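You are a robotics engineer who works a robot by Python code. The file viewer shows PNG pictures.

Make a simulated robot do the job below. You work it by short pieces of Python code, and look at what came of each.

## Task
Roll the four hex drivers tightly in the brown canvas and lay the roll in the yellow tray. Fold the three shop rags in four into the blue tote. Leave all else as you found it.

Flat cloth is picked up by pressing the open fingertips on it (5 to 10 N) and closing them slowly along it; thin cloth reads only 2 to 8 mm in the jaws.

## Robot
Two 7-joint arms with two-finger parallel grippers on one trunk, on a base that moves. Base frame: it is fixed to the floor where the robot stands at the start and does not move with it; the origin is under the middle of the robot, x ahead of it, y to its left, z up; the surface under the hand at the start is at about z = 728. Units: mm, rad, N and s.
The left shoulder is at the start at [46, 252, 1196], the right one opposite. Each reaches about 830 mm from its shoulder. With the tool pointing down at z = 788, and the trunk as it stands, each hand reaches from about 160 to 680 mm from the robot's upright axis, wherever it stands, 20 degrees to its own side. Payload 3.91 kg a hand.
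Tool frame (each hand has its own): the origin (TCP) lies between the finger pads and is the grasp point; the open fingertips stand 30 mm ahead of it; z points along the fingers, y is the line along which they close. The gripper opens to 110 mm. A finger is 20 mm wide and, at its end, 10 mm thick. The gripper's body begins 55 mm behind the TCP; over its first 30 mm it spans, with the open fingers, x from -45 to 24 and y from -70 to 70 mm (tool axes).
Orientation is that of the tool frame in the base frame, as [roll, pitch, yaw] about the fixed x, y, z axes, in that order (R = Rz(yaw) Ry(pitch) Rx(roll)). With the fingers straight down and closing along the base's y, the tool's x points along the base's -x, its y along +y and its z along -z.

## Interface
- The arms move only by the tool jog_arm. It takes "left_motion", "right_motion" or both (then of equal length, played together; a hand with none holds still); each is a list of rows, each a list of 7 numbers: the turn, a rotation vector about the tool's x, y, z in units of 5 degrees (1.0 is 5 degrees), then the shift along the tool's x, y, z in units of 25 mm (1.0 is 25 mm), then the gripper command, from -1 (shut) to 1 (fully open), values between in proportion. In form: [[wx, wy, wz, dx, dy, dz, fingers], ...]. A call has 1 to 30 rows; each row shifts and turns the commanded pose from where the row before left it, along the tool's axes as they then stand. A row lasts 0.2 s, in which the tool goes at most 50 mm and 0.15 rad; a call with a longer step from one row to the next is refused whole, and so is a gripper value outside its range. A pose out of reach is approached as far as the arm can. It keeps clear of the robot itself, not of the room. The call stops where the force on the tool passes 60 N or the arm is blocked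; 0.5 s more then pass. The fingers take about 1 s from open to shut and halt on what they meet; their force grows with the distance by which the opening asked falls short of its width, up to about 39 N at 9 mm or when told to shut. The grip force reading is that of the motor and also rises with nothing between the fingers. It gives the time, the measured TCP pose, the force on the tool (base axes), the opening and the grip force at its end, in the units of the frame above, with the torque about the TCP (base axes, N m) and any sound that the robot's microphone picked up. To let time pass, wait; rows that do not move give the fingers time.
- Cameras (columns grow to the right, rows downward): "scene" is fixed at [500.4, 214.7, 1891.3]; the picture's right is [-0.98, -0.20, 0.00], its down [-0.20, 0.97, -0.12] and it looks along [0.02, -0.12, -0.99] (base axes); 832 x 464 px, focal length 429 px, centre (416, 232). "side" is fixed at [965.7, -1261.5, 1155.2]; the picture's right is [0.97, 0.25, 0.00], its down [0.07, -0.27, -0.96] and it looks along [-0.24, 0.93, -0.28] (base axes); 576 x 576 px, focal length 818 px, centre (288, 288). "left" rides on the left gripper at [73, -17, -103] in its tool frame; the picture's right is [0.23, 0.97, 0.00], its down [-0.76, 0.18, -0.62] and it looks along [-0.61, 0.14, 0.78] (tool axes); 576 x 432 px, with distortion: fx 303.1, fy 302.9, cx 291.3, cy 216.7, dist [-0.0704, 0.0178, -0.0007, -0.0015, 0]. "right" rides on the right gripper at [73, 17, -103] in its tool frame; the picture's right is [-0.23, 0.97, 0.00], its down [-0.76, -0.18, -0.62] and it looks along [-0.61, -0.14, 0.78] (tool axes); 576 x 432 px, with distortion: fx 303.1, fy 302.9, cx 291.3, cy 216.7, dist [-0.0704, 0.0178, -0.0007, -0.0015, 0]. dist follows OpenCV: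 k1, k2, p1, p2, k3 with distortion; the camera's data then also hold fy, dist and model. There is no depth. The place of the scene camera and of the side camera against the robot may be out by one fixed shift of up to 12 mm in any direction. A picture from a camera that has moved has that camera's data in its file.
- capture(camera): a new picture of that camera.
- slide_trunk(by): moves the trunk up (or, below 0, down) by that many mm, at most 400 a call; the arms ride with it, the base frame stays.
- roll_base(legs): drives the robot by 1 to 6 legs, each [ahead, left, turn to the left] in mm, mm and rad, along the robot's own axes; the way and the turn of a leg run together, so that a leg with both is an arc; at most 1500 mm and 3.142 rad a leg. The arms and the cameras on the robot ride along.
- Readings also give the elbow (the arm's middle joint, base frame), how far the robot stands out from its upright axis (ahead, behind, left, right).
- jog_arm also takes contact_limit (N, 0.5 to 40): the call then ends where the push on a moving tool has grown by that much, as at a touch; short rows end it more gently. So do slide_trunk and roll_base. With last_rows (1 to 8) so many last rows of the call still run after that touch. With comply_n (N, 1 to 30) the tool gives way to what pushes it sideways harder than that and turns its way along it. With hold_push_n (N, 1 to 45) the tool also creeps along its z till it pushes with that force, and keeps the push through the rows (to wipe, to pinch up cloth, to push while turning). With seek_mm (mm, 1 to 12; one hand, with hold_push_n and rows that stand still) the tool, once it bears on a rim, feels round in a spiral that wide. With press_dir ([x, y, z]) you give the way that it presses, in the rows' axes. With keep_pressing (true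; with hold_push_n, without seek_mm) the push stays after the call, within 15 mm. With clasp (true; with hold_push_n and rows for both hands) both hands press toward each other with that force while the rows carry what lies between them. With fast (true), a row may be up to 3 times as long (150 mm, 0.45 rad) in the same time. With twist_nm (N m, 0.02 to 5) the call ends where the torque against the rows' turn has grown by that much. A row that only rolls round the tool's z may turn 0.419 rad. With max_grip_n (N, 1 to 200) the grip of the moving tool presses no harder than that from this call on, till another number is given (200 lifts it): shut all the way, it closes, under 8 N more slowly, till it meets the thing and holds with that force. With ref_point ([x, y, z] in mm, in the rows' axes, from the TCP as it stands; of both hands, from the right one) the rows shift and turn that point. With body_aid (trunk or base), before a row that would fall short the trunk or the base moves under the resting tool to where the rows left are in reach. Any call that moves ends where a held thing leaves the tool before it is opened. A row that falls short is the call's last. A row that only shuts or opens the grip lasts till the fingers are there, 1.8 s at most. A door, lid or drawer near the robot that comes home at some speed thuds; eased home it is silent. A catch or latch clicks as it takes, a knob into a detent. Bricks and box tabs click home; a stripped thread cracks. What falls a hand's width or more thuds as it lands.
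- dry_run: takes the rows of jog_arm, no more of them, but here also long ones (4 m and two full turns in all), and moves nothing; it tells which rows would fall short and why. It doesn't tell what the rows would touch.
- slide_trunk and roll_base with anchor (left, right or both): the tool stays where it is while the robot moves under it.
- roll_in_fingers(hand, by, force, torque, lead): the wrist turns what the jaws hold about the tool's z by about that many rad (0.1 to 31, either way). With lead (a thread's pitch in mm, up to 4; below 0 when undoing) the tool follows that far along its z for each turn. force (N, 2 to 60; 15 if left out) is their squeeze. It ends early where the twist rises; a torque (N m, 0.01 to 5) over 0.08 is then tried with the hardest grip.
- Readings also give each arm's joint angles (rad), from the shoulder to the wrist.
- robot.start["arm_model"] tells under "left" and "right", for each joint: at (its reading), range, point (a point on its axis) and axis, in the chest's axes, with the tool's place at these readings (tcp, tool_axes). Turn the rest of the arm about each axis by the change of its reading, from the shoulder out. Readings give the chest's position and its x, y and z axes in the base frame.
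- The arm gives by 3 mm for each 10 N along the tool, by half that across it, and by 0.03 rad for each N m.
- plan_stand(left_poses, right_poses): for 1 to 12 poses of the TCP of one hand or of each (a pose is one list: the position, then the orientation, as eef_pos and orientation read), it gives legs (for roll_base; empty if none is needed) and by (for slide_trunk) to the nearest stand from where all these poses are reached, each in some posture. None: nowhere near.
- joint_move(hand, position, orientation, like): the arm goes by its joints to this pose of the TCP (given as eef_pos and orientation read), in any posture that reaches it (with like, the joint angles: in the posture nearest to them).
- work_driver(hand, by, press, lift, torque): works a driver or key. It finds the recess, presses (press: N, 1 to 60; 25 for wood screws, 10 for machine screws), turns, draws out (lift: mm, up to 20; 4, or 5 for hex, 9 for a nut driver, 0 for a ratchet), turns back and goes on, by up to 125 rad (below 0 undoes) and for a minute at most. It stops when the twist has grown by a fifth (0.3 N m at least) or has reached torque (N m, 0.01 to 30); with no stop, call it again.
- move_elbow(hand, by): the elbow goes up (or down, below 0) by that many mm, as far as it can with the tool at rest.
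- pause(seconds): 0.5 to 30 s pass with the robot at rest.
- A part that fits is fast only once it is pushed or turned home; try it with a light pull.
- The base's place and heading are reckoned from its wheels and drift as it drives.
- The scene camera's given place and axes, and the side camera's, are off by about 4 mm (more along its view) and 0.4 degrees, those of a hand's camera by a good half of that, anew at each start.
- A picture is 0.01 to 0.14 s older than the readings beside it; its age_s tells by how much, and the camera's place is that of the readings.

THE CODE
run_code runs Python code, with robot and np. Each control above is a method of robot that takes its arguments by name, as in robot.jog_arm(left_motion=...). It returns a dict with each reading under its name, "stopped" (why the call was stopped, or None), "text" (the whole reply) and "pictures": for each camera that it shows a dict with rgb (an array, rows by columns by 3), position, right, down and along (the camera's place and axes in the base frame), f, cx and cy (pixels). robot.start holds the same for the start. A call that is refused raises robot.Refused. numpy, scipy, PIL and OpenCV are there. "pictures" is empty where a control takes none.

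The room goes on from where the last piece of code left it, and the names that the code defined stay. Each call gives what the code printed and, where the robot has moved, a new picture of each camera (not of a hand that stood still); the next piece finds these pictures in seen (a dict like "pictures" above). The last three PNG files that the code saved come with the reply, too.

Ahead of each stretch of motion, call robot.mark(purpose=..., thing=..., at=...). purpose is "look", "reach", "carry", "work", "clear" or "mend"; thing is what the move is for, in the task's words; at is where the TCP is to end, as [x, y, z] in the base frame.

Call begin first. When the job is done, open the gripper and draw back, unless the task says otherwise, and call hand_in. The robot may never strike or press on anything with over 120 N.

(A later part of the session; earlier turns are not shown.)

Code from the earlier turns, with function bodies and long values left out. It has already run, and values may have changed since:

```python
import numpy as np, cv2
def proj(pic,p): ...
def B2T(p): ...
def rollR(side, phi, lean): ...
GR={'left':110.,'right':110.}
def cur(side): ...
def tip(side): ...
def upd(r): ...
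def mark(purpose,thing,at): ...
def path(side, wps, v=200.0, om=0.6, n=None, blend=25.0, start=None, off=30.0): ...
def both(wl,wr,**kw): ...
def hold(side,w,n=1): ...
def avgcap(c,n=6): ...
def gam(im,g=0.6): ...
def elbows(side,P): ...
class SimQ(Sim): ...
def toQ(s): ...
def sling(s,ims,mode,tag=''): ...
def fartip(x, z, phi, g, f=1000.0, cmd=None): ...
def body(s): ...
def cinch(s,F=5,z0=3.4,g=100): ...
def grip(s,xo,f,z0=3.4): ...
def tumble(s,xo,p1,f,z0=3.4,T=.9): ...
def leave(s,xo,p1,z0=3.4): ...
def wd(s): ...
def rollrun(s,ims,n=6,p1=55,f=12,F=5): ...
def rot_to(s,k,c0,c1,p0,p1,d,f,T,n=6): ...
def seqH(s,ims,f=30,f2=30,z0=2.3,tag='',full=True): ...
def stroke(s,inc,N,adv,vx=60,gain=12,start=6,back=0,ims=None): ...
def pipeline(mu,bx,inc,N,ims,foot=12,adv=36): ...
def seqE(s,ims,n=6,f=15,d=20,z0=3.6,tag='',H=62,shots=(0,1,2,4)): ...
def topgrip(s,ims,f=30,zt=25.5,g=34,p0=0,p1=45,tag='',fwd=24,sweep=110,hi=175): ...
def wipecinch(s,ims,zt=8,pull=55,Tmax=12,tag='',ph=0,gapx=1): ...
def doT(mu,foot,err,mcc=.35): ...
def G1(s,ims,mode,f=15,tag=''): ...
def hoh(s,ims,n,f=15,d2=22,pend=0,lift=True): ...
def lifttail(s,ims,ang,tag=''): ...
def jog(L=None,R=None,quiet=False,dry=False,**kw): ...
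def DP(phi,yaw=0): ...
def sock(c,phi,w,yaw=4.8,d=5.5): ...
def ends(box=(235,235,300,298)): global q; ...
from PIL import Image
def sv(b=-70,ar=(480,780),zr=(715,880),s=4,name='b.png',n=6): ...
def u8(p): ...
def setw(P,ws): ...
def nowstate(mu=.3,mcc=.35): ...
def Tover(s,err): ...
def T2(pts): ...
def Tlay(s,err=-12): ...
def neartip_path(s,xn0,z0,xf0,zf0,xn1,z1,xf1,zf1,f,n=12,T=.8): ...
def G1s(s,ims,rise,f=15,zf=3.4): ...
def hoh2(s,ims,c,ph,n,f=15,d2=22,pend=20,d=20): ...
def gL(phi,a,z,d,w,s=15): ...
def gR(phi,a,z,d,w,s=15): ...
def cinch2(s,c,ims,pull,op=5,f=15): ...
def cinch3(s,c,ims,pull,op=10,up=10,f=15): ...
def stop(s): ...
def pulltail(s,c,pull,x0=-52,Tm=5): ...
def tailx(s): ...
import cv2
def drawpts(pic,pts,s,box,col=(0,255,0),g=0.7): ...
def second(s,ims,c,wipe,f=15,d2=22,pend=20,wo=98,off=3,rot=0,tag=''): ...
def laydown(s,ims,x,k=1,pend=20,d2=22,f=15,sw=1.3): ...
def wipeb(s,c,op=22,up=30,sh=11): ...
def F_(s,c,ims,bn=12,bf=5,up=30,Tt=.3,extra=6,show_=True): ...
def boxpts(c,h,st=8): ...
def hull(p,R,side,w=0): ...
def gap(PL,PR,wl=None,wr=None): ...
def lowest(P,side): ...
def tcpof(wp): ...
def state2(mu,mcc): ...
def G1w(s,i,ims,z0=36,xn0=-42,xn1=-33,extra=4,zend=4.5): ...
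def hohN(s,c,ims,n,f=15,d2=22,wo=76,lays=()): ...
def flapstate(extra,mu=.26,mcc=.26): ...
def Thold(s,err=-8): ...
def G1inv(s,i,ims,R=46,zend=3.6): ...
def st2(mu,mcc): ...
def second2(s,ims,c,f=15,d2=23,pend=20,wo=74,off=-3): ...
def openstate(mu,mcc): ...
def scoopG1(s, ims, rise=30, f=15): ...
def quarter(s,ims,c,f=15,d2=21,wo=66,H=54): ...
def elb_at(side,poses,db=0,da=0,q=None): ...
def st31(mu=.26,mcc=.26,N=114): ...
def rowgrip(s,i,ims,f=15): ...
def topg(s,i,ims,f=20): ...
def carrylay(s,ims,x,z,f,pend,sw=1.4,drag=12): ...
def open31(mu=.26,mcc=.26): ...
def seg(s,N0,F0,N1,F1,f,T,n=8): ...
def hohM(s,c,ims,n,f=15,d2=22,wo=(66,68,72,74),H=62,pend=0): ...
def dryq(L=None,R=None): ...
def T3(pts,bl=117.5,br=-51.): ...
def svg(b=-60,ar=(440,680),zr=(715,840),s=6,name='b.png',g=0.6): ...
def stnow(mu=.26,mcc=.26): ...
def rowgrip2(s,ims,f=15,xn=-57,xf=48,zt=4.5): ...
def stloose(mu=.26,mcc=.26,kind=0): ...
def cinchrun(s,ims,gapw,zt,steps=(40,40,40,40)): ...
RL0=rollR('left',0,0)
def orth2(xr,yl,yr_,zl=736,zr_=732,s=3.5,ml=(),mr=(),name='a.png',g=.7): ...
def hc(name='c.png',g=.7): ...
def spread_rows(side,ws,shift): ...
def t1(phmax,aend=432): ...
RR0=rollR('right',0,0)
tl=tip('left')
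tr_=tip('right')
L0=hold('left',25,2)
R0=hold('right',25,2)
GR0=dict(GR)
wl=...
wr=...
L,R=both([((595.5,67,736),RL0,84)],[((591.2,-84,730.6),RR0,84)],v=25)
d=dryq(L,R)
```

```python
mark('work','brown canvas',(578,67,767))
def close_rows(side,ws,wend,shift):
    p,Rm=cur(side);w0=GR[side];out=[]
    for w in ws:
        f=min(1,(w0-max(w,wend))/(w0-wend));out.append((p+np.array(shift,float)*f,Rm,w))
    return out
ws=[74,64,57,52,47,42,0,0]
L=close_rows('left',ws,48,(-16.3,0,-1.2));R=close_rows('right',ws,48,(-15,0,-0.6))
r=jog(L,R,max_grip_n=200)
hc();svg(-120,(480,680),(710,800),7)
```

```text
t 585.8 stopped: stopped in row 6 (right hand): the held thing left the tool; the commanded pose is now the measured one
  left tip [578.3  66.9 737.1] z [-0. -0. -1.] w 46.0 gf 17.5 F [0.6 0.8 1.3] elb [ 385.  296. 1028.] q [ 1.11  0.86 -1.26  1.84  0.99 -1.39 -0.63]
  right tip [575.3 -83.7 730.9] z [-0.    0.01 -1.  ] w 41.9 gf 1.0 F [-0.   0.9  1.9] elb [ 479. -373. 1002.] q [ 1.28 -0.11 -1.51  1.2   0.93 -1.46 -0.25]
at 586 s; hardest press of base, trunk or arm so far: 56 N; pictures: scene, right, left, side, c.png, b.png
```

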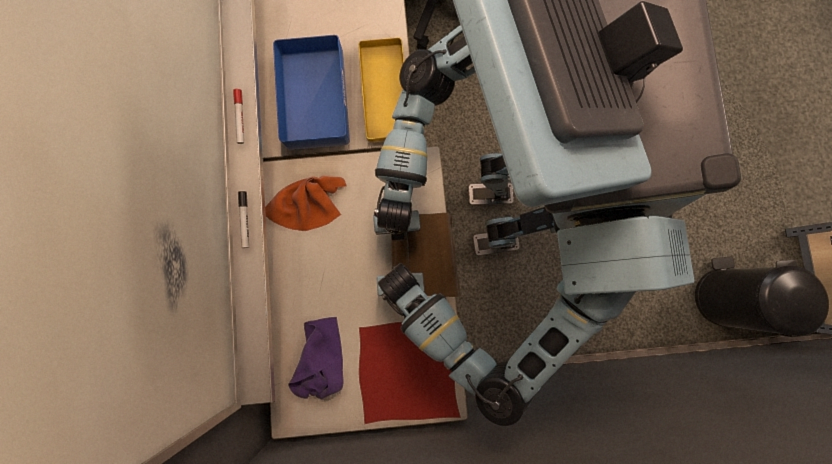

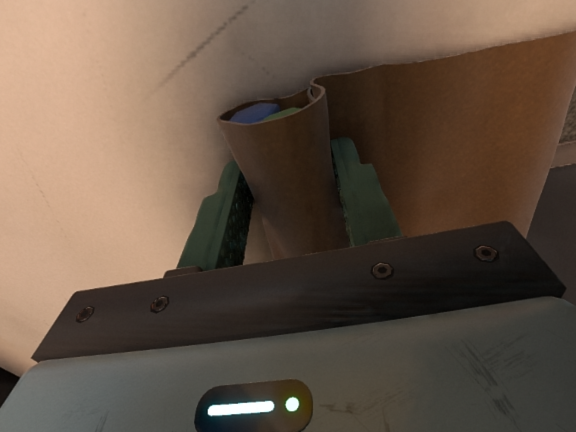

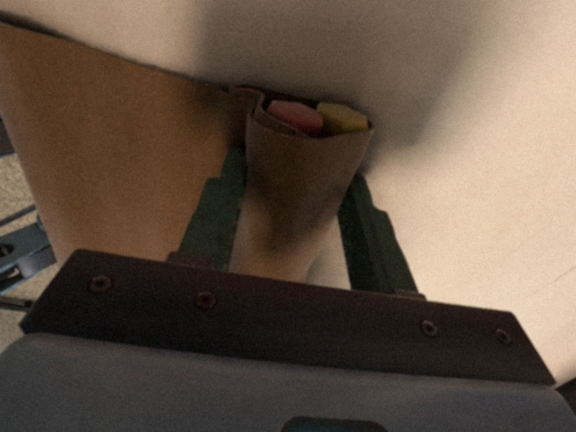

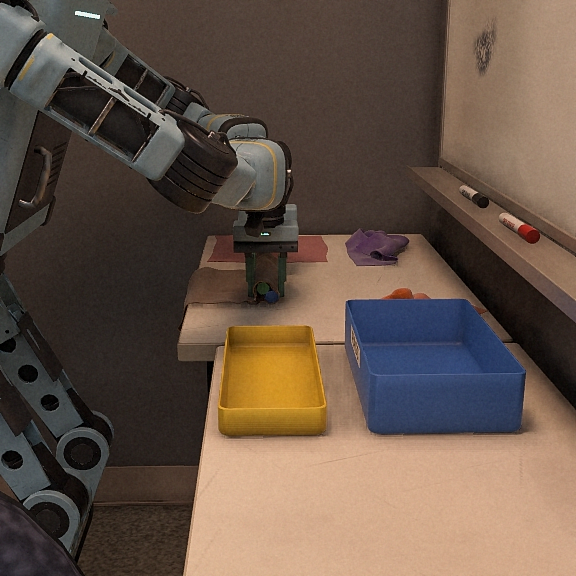

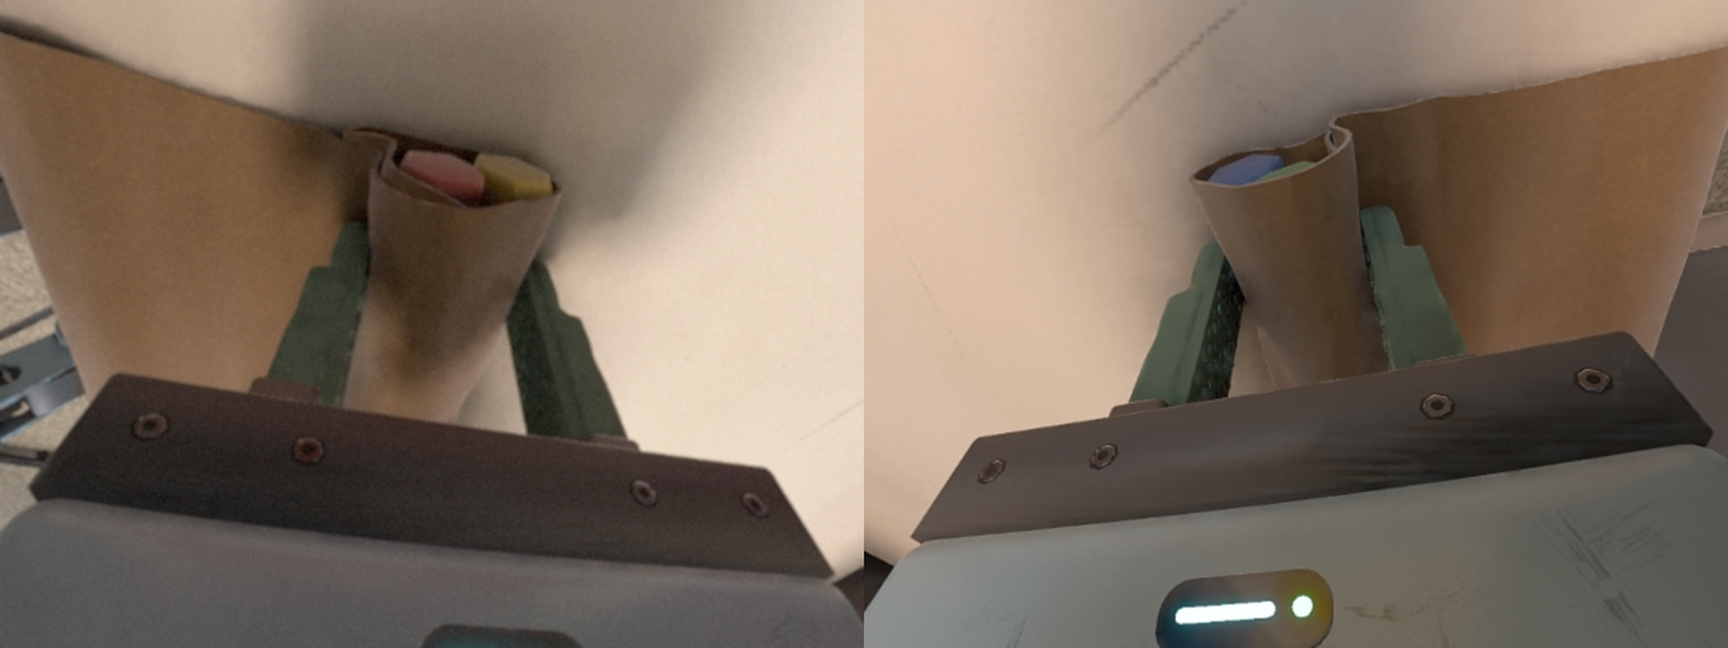

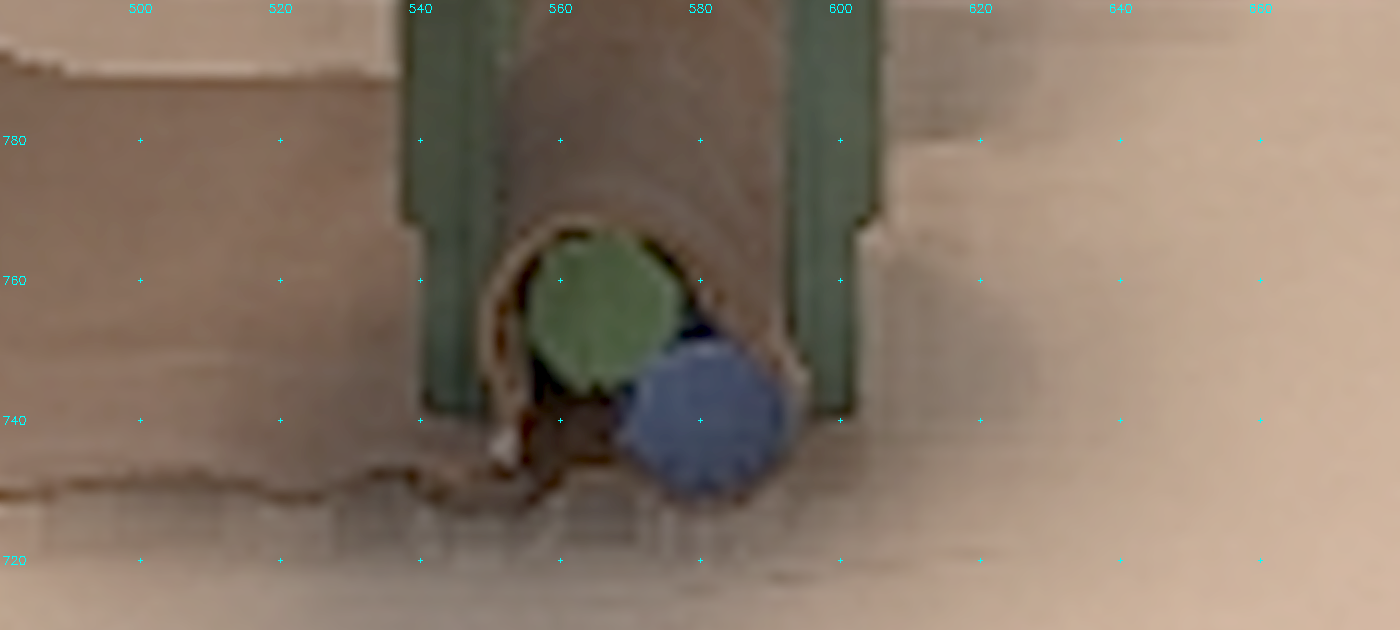

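```python
def endview(side,b,ar=(530,630),zr=(715,790),s=9,g=.55):
    p=avgcap(side,8)
    W=int((ar[1]-ar[0])*s);H=int((zr[1]-zr[0])*s)
    A,Z=np.meshgrid(ar[0]+(np.arange(W)+.5)/s,zr[1]-(np.arange(H)+.5)/s)
    uv=proj(p,np.stack([A,np.full_like(A,b),Z],-1)).astype(np.float32)
    im=gam(cv2.remap(p['rgb'],uv[...,0],uv[...,1],cv2.INTER_CUBIC),g).copy()
    for a in range(ar[0],ar[1],10):
        cv2.putText(im,str(a),(int((a-ar[0])*s)-10,12),0,0.4,(0,255,255),1)
        for z in range(int(np.ceil(zr[0]/10)*10),zr[1],10): cv2.drawMarker(im,(int((a-ar[0])*s),int((zr[1]-z)*s)),(0,255,255),cv2.MARKER_CROSS,5,1)
    for z in range(int(np.ceil(zr[0]/10)*10),zr[1],10): cv2.putText(im,str(z),(2,int((zr[1]-z)*s)),0,0.4,(0,255,255),1)
    return im
Image.fromarray(np.hstack([endview('left',107.5,zr=(715,800)),endview('right',-119,zr=(715,800))])).save('a.png')
l=avgcap('left',8);Image.fromarray(gam(l['rgb'][60:220,200:420],.55)).resize((1320,960),Image.BICUBIC).save('c.png')
```

```text
at 586 s; hardest press of base, trunk or arm so far: 56 N; pictures: a.png, c.png
```

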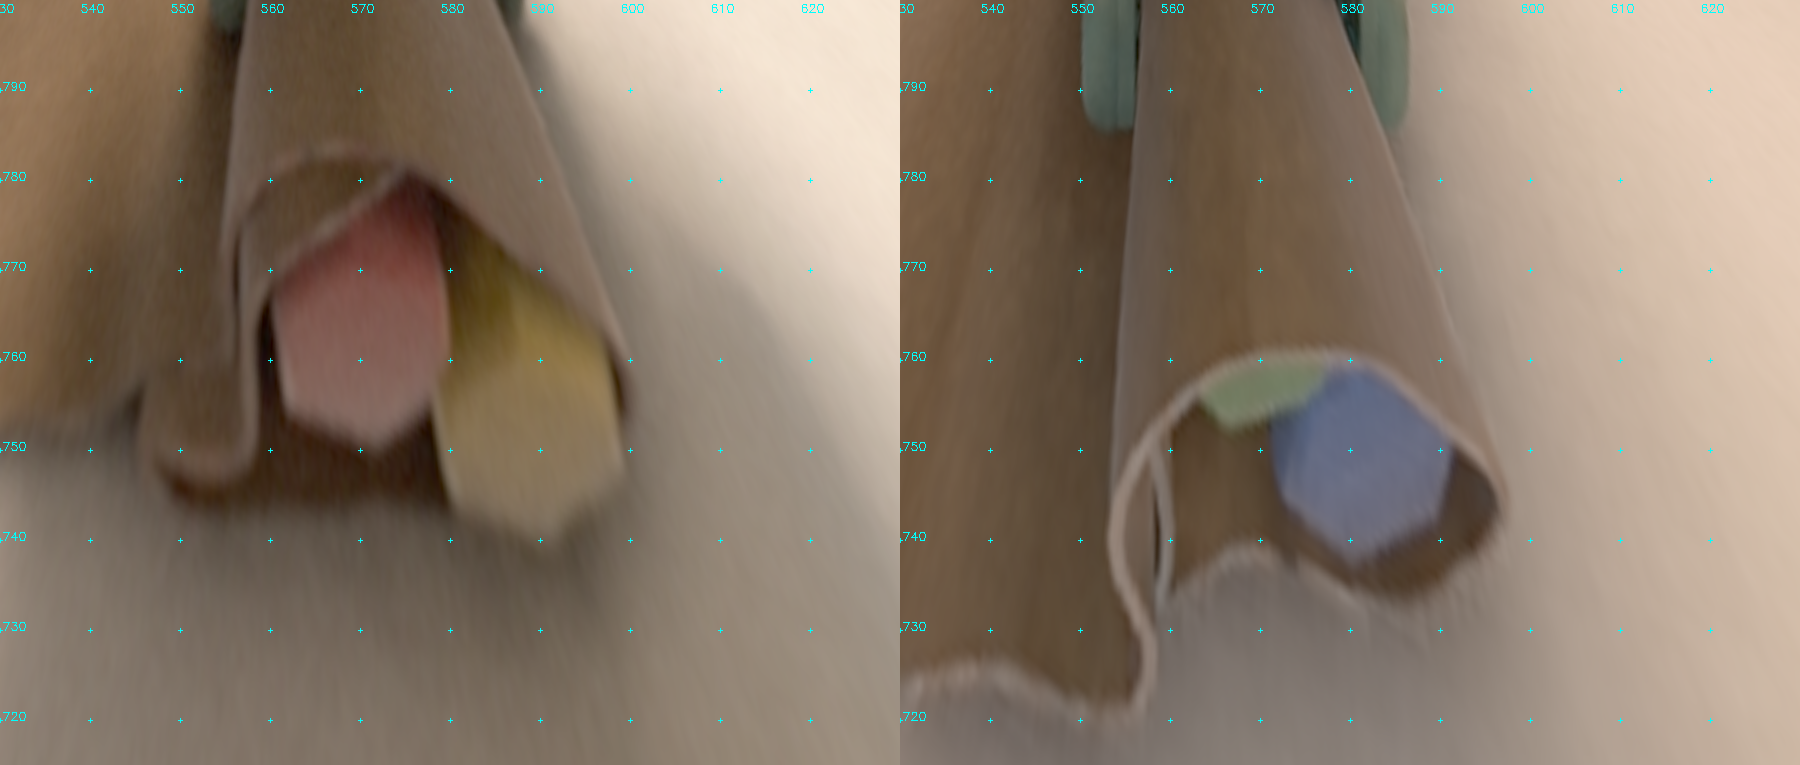

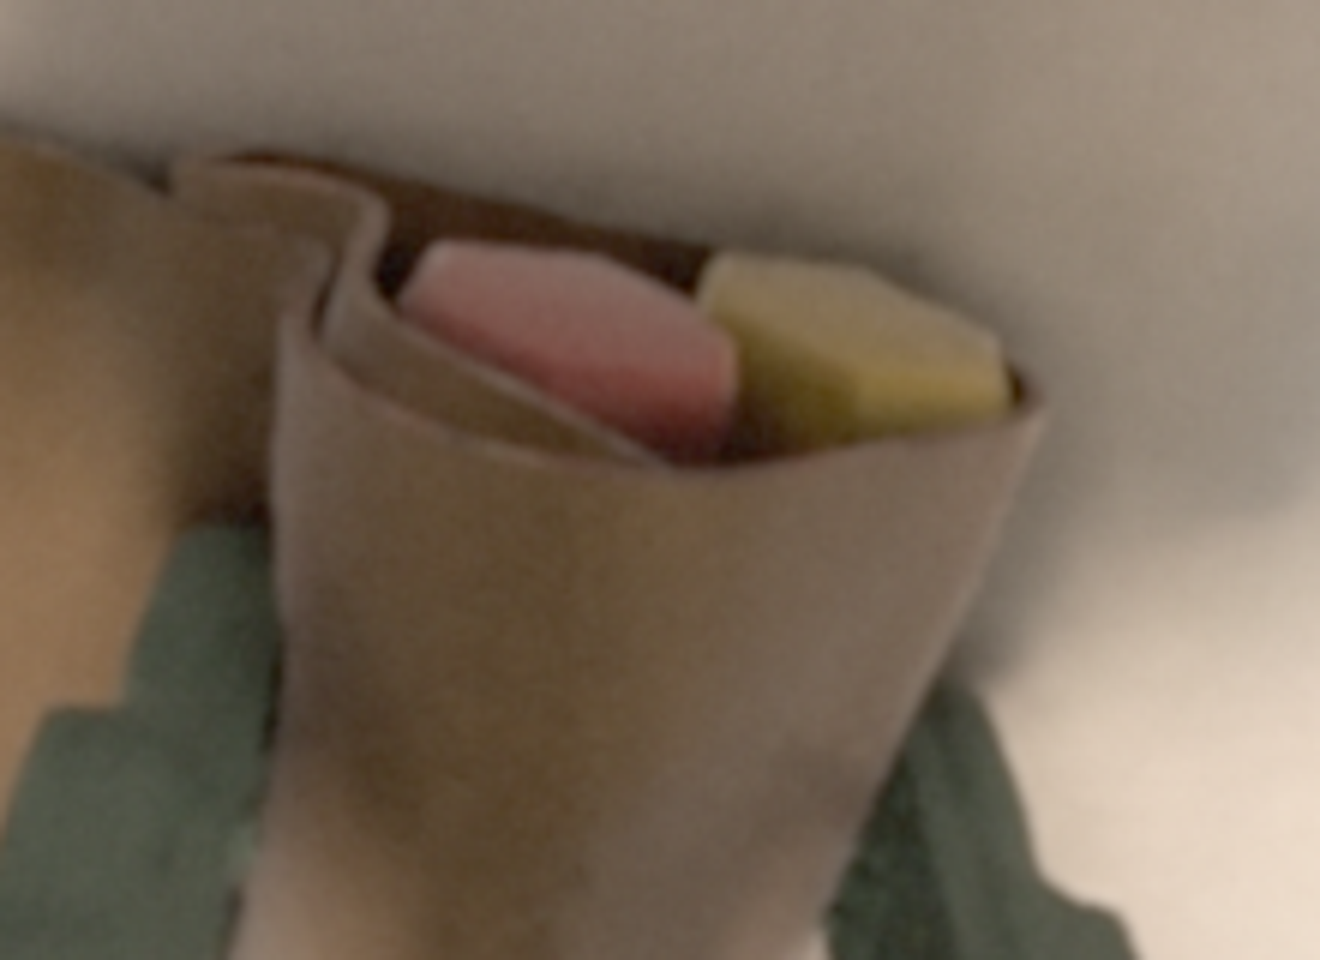

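```python
GR['left']=42;GR['right']=42
ws=[38,34,30,26,0,0]
L=[(cur('left')[0],cur('left')[1],w) for w in ws];R=[(cur('right')[0]+np.array([0.7,0,0]),cur('right')[1],w) for w in ws]
r=jog(L,R,max_grip_n=200)
svg(-120,(480,680),(710,800),7)
Image.fromarray(np.hstack([endview('left',107.5,zr=(715,800)),endview('right',-119,zr=(715,800))])).save('a.png');hc()
```

```text
t 587.9 stopped: None
  left tip [578.5  66.9 737.2] z [-0. -0. -1.] w 45.0 gf 34.8 F [ 0.7  1.3 -0.5] elb [ 385.  296. 1028.] q [ 1.11  0.86 -1.26  1.84  0.99 -1.39 -0.63]
  right tip [576.  -82.9 732.8] z [ 0.    0.01 -1.  ] w 26.3 gf 38.2 F [-1.4 -0.5  8.2] elb [ 480. -374. 1003.] q [ 1.29 -0.11 -1.51  1.2   0.93 -1.46 -0.25]
at 588 s; hardest press of base, trunk or arm so far: 56 N; pictures: scene, right, side, b.png, a.png, c.png
```

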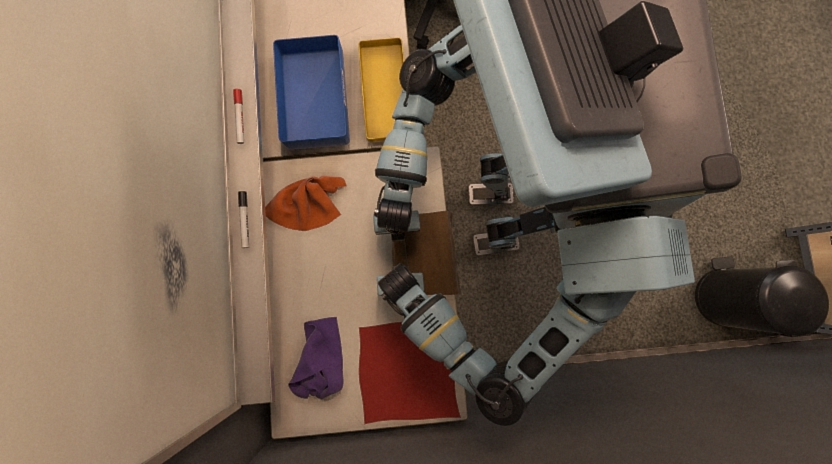

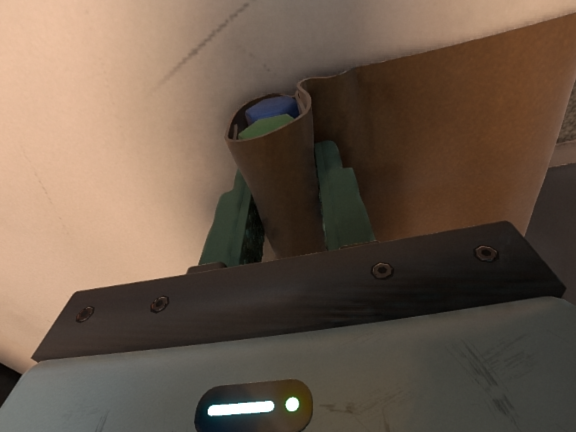

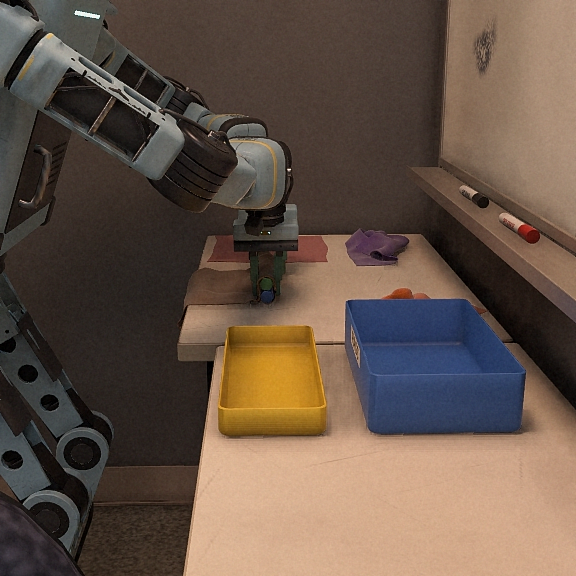

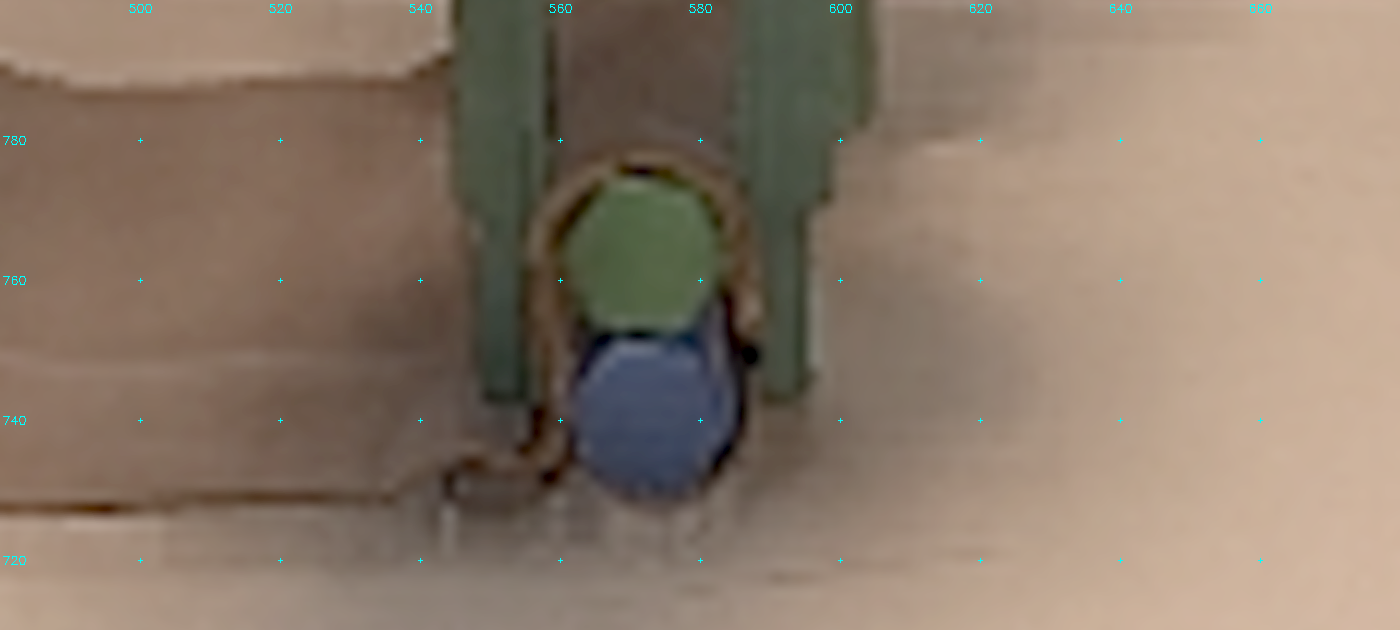

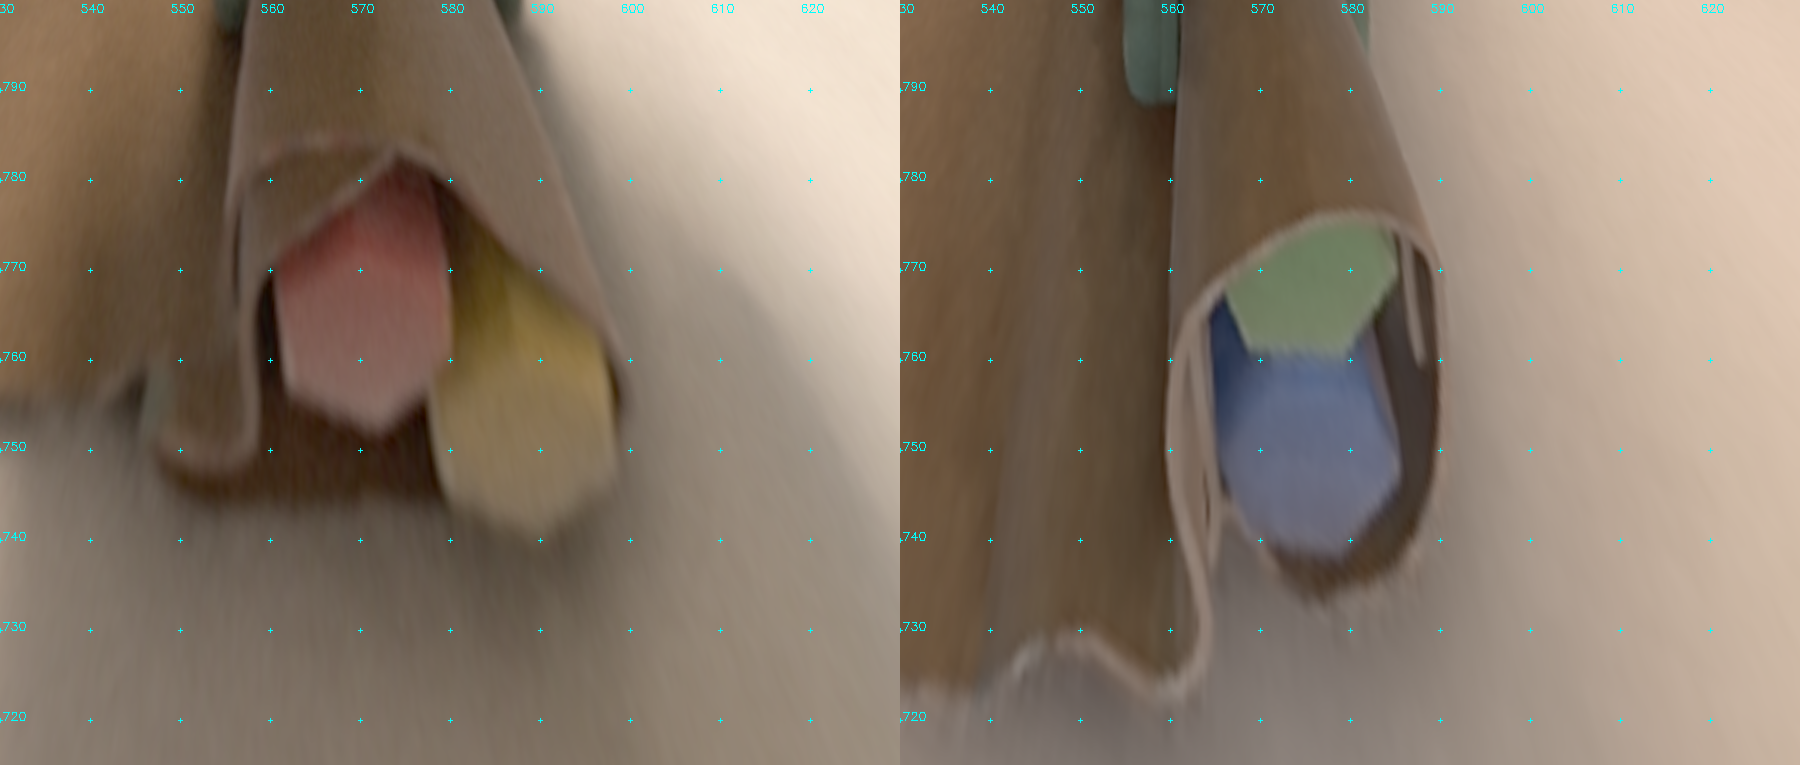

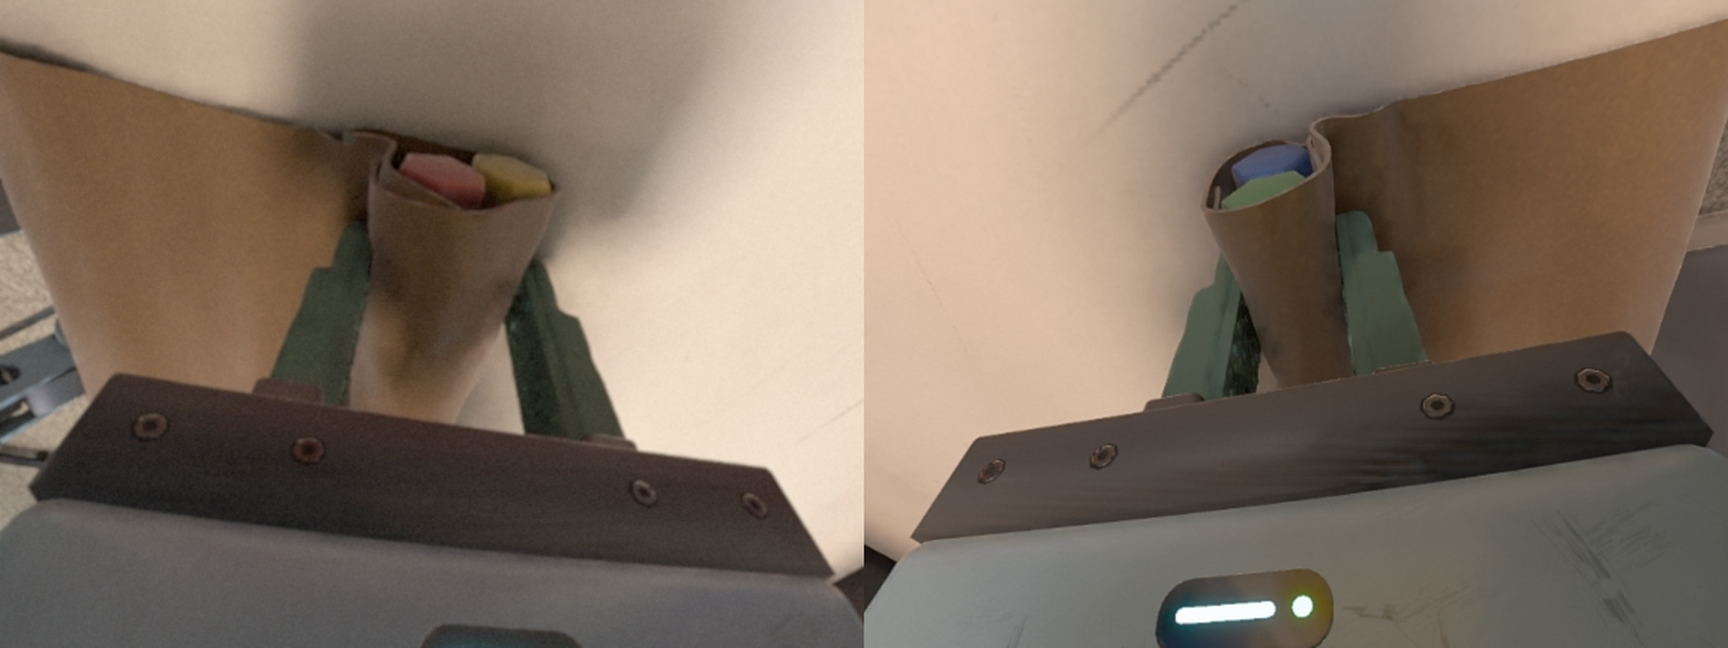

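```python
tl=tip('left');tr_=tip('right')
L=path('left',[(tl+np.array([4,0,0.5]),None,0)],v=10);L=L+[L[-1]]*6
R=path('right',[(tr_+np.array([0,0,1.0]),None,0)],v=10,n=len(L))
r=jog(L,R)
svg(-120,(480,680),(710,800),7)
Image.fromarray(np.hstack([endview('left',107.5,zr=(715,800)),endview('right',-119,zr=(715,800))])).save('a.png')
```

```text
t 590.5 stopped: None
  left tip [582.7  66.5 737.2] z [-0. -0. -1.] w 44.7 gf 33.7 F [-0.4  1.3 -0.1] elb [ 387.  294. 1028.] q [ 1.11  0.85 -1.26  1.82  1.   -1.39 -0.64]
  right tip [576.3 -83.1 733.3] z [ 0.    0.01 -1.  ] w 26.0 gf 37.5 F [-1.6 -0.2  5.6] elb [ 480. -374. 1003.] q [ 1.29 -0.11 -1.5   1.2   0.93 -1.46 -0.24]
at 591 s; hardest press of base, trunk or arm so far: 56 N; pictures: scene, left, side, b.png, a.png
```

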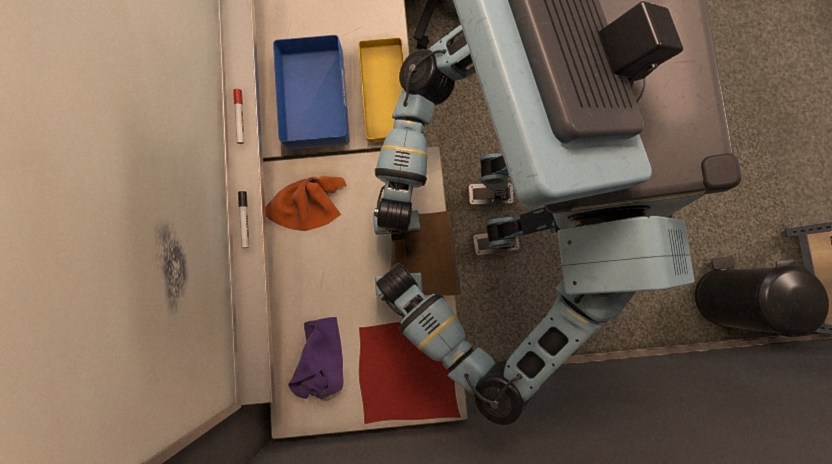

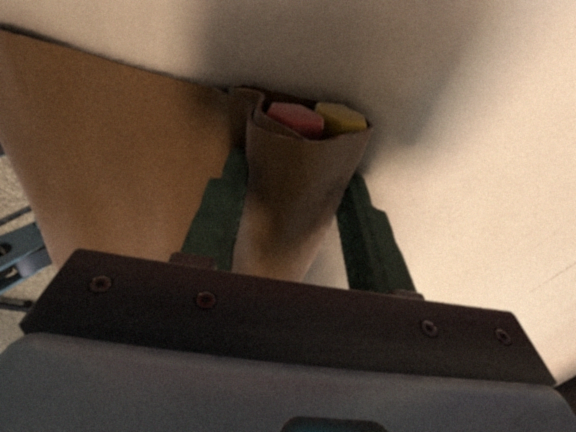

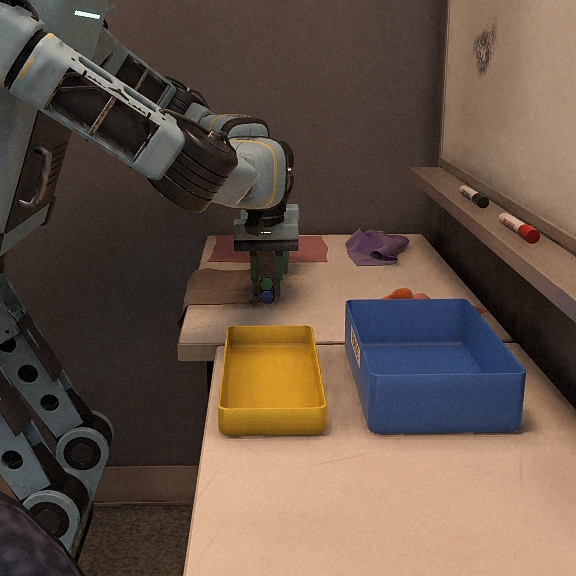

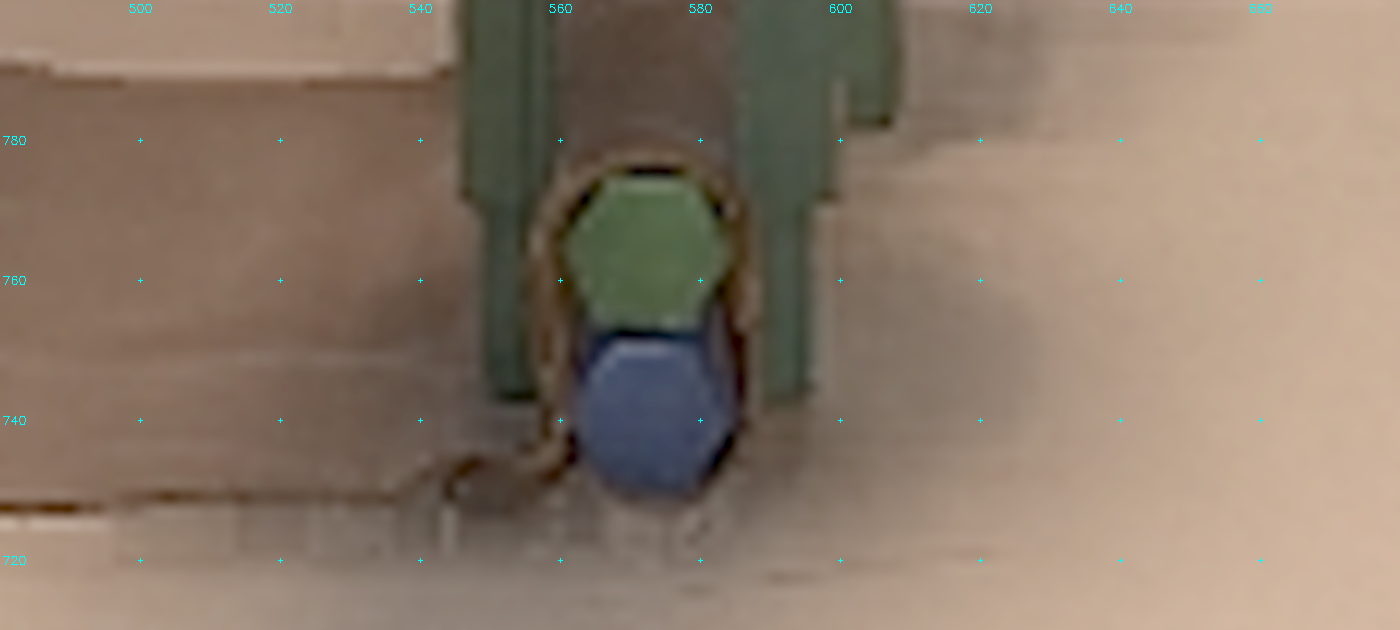

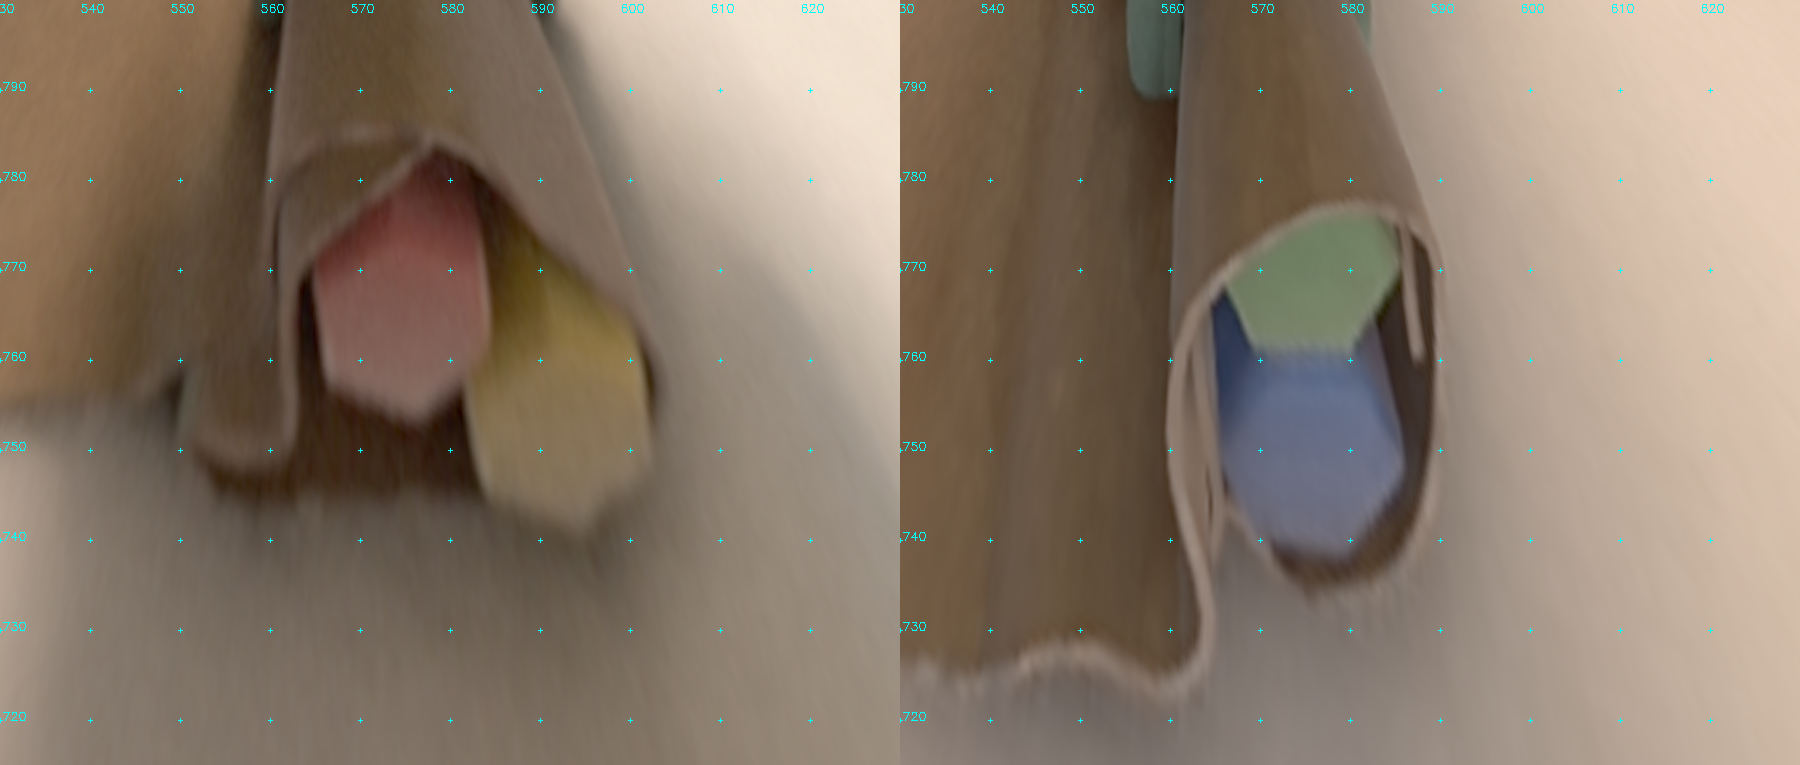

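```python
for k in range(3):
    r=robot.pause(seconds=2.5);upd(r);print(r['t'],r['left_gripper_width'],r['left_finger_force'],B2T(r['left_ft_force']).round(1),r['right_gripper_width'],r['right_finger_force'],r['stopped'])
    if r['left_gripper_width']<40: break
Image.fromarray(np.hstack([endview('left',107.5,zr=(715,800)),endview('right',-119,zr=(715,800))])).save('a.png')
```

```text
593.0 44.7 33.3 [ 2.6  1.5 -0.8] 26.0 37.0 None
595.6 44.5 32.5 [-1.6  1.5  1.1] 25.7 37.8 None
598.5 28.1 20.3 [ 0.7 -0.3  3.8] 25.7 36.8 None
at 599 s; hardest press of base, trunk or arm so far: 56 N; pictures: scene, left, side, a.png
```

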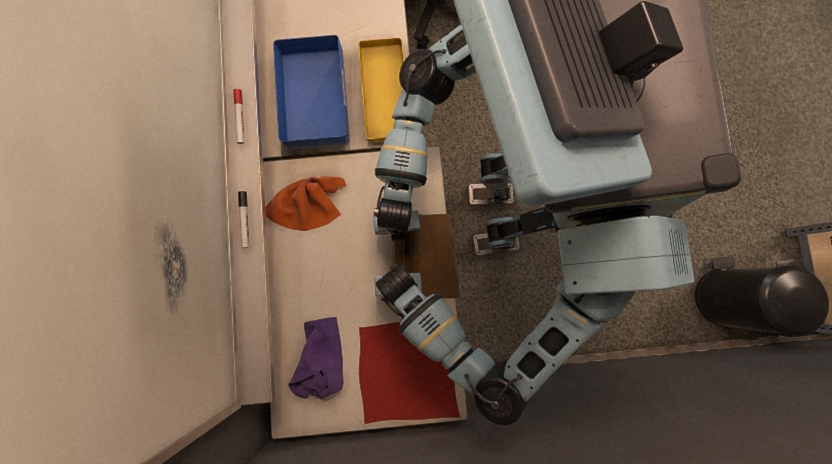

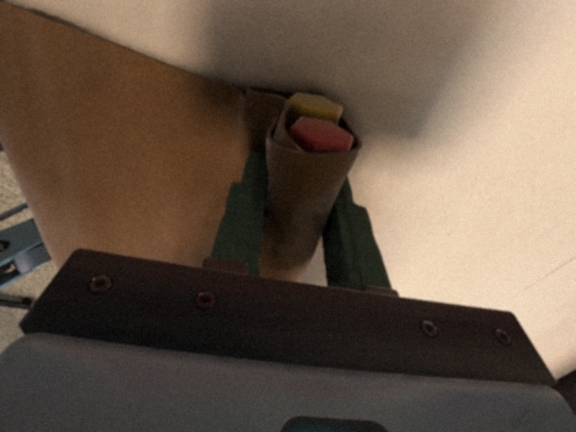

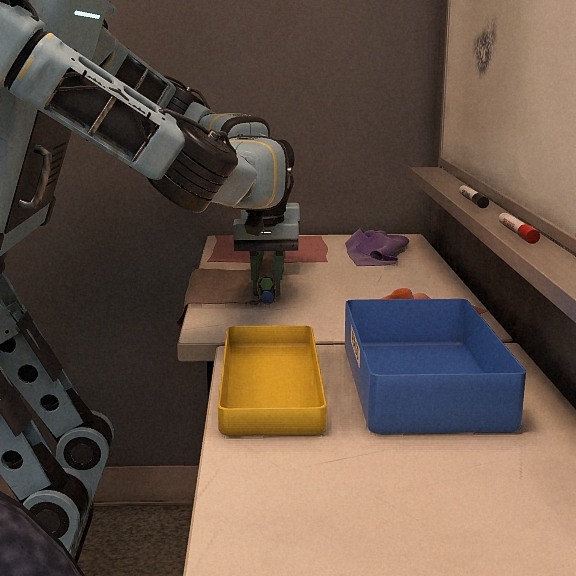

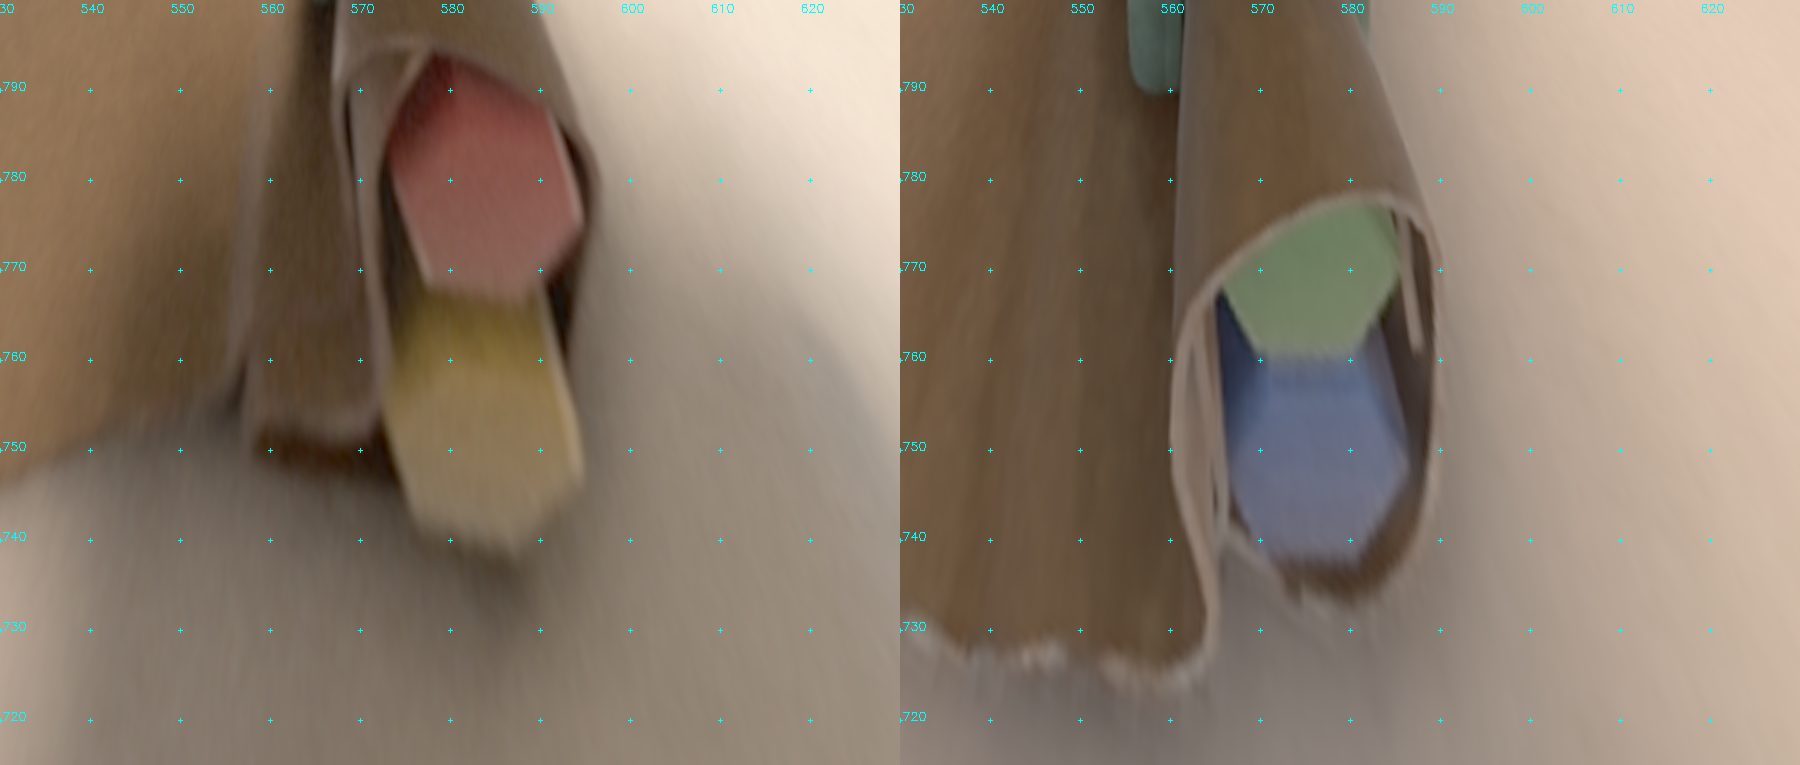

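```python
tl=tip('left');tr_=tip('right');print(tl,tr_)
OFFL=tl-np.array([576.3,0,733.3]);OFFR=tr_-np.array([576.3,0,733.3])
def S(pts):
    wl=[(np.array([a,0,z])+OFFL,rollR('left',ph,0),0) for a,z,ph in pts]
    wr=[(np.array([a,0,z])+OFFR,rollR('right',ph,0),0) for a,z,ph in pts]
    return wl,wr
mark('work','hex drivers in brown canvas',(705,67,950))
L,R=both(*S([(578,760,0),(610,840,-2),(670,900,-6),(700,918,-8)]),v=110,blend=20)
d=dryq(L,R);print(d,gap(L,R,28,26).min())
if d.startswith('every'):
    r=jog(L,R)
    svg(-120,(560,840),(715,990),4);hc()
```

```text
[583.36495159  66.36667349 739.20069138] [576.50338589 -82.86915674 733.60200858]
every row is in reach 59.0
t 602.2 stopped: None
  left tip [707.5  67.4 921.2] z [ 0.14 -0.   -0.99] w 25.7 gf 33.0 F [-0.1  1.2 -1.5] elb [ 452.  273. 1091.] q [ 1.46  0.76 -1.09  1.7   1.16 -1.66 -0.75]
  right tip [701.5 -82.6 915.9] z [ 0.14 -0.01 -0.99] w 25.7 gf 35.9 F [ 0.2  0.4 -0.6] elb [ 526. -353. 1111.] q [ 1.63 -0.18 -1.32  1.05  1.04 -1.63 -0.42]
at 603 s; hardest press of base, trunk or arm so far: 56 N; pictures: scene, right, left, side, b.png, c.png
```

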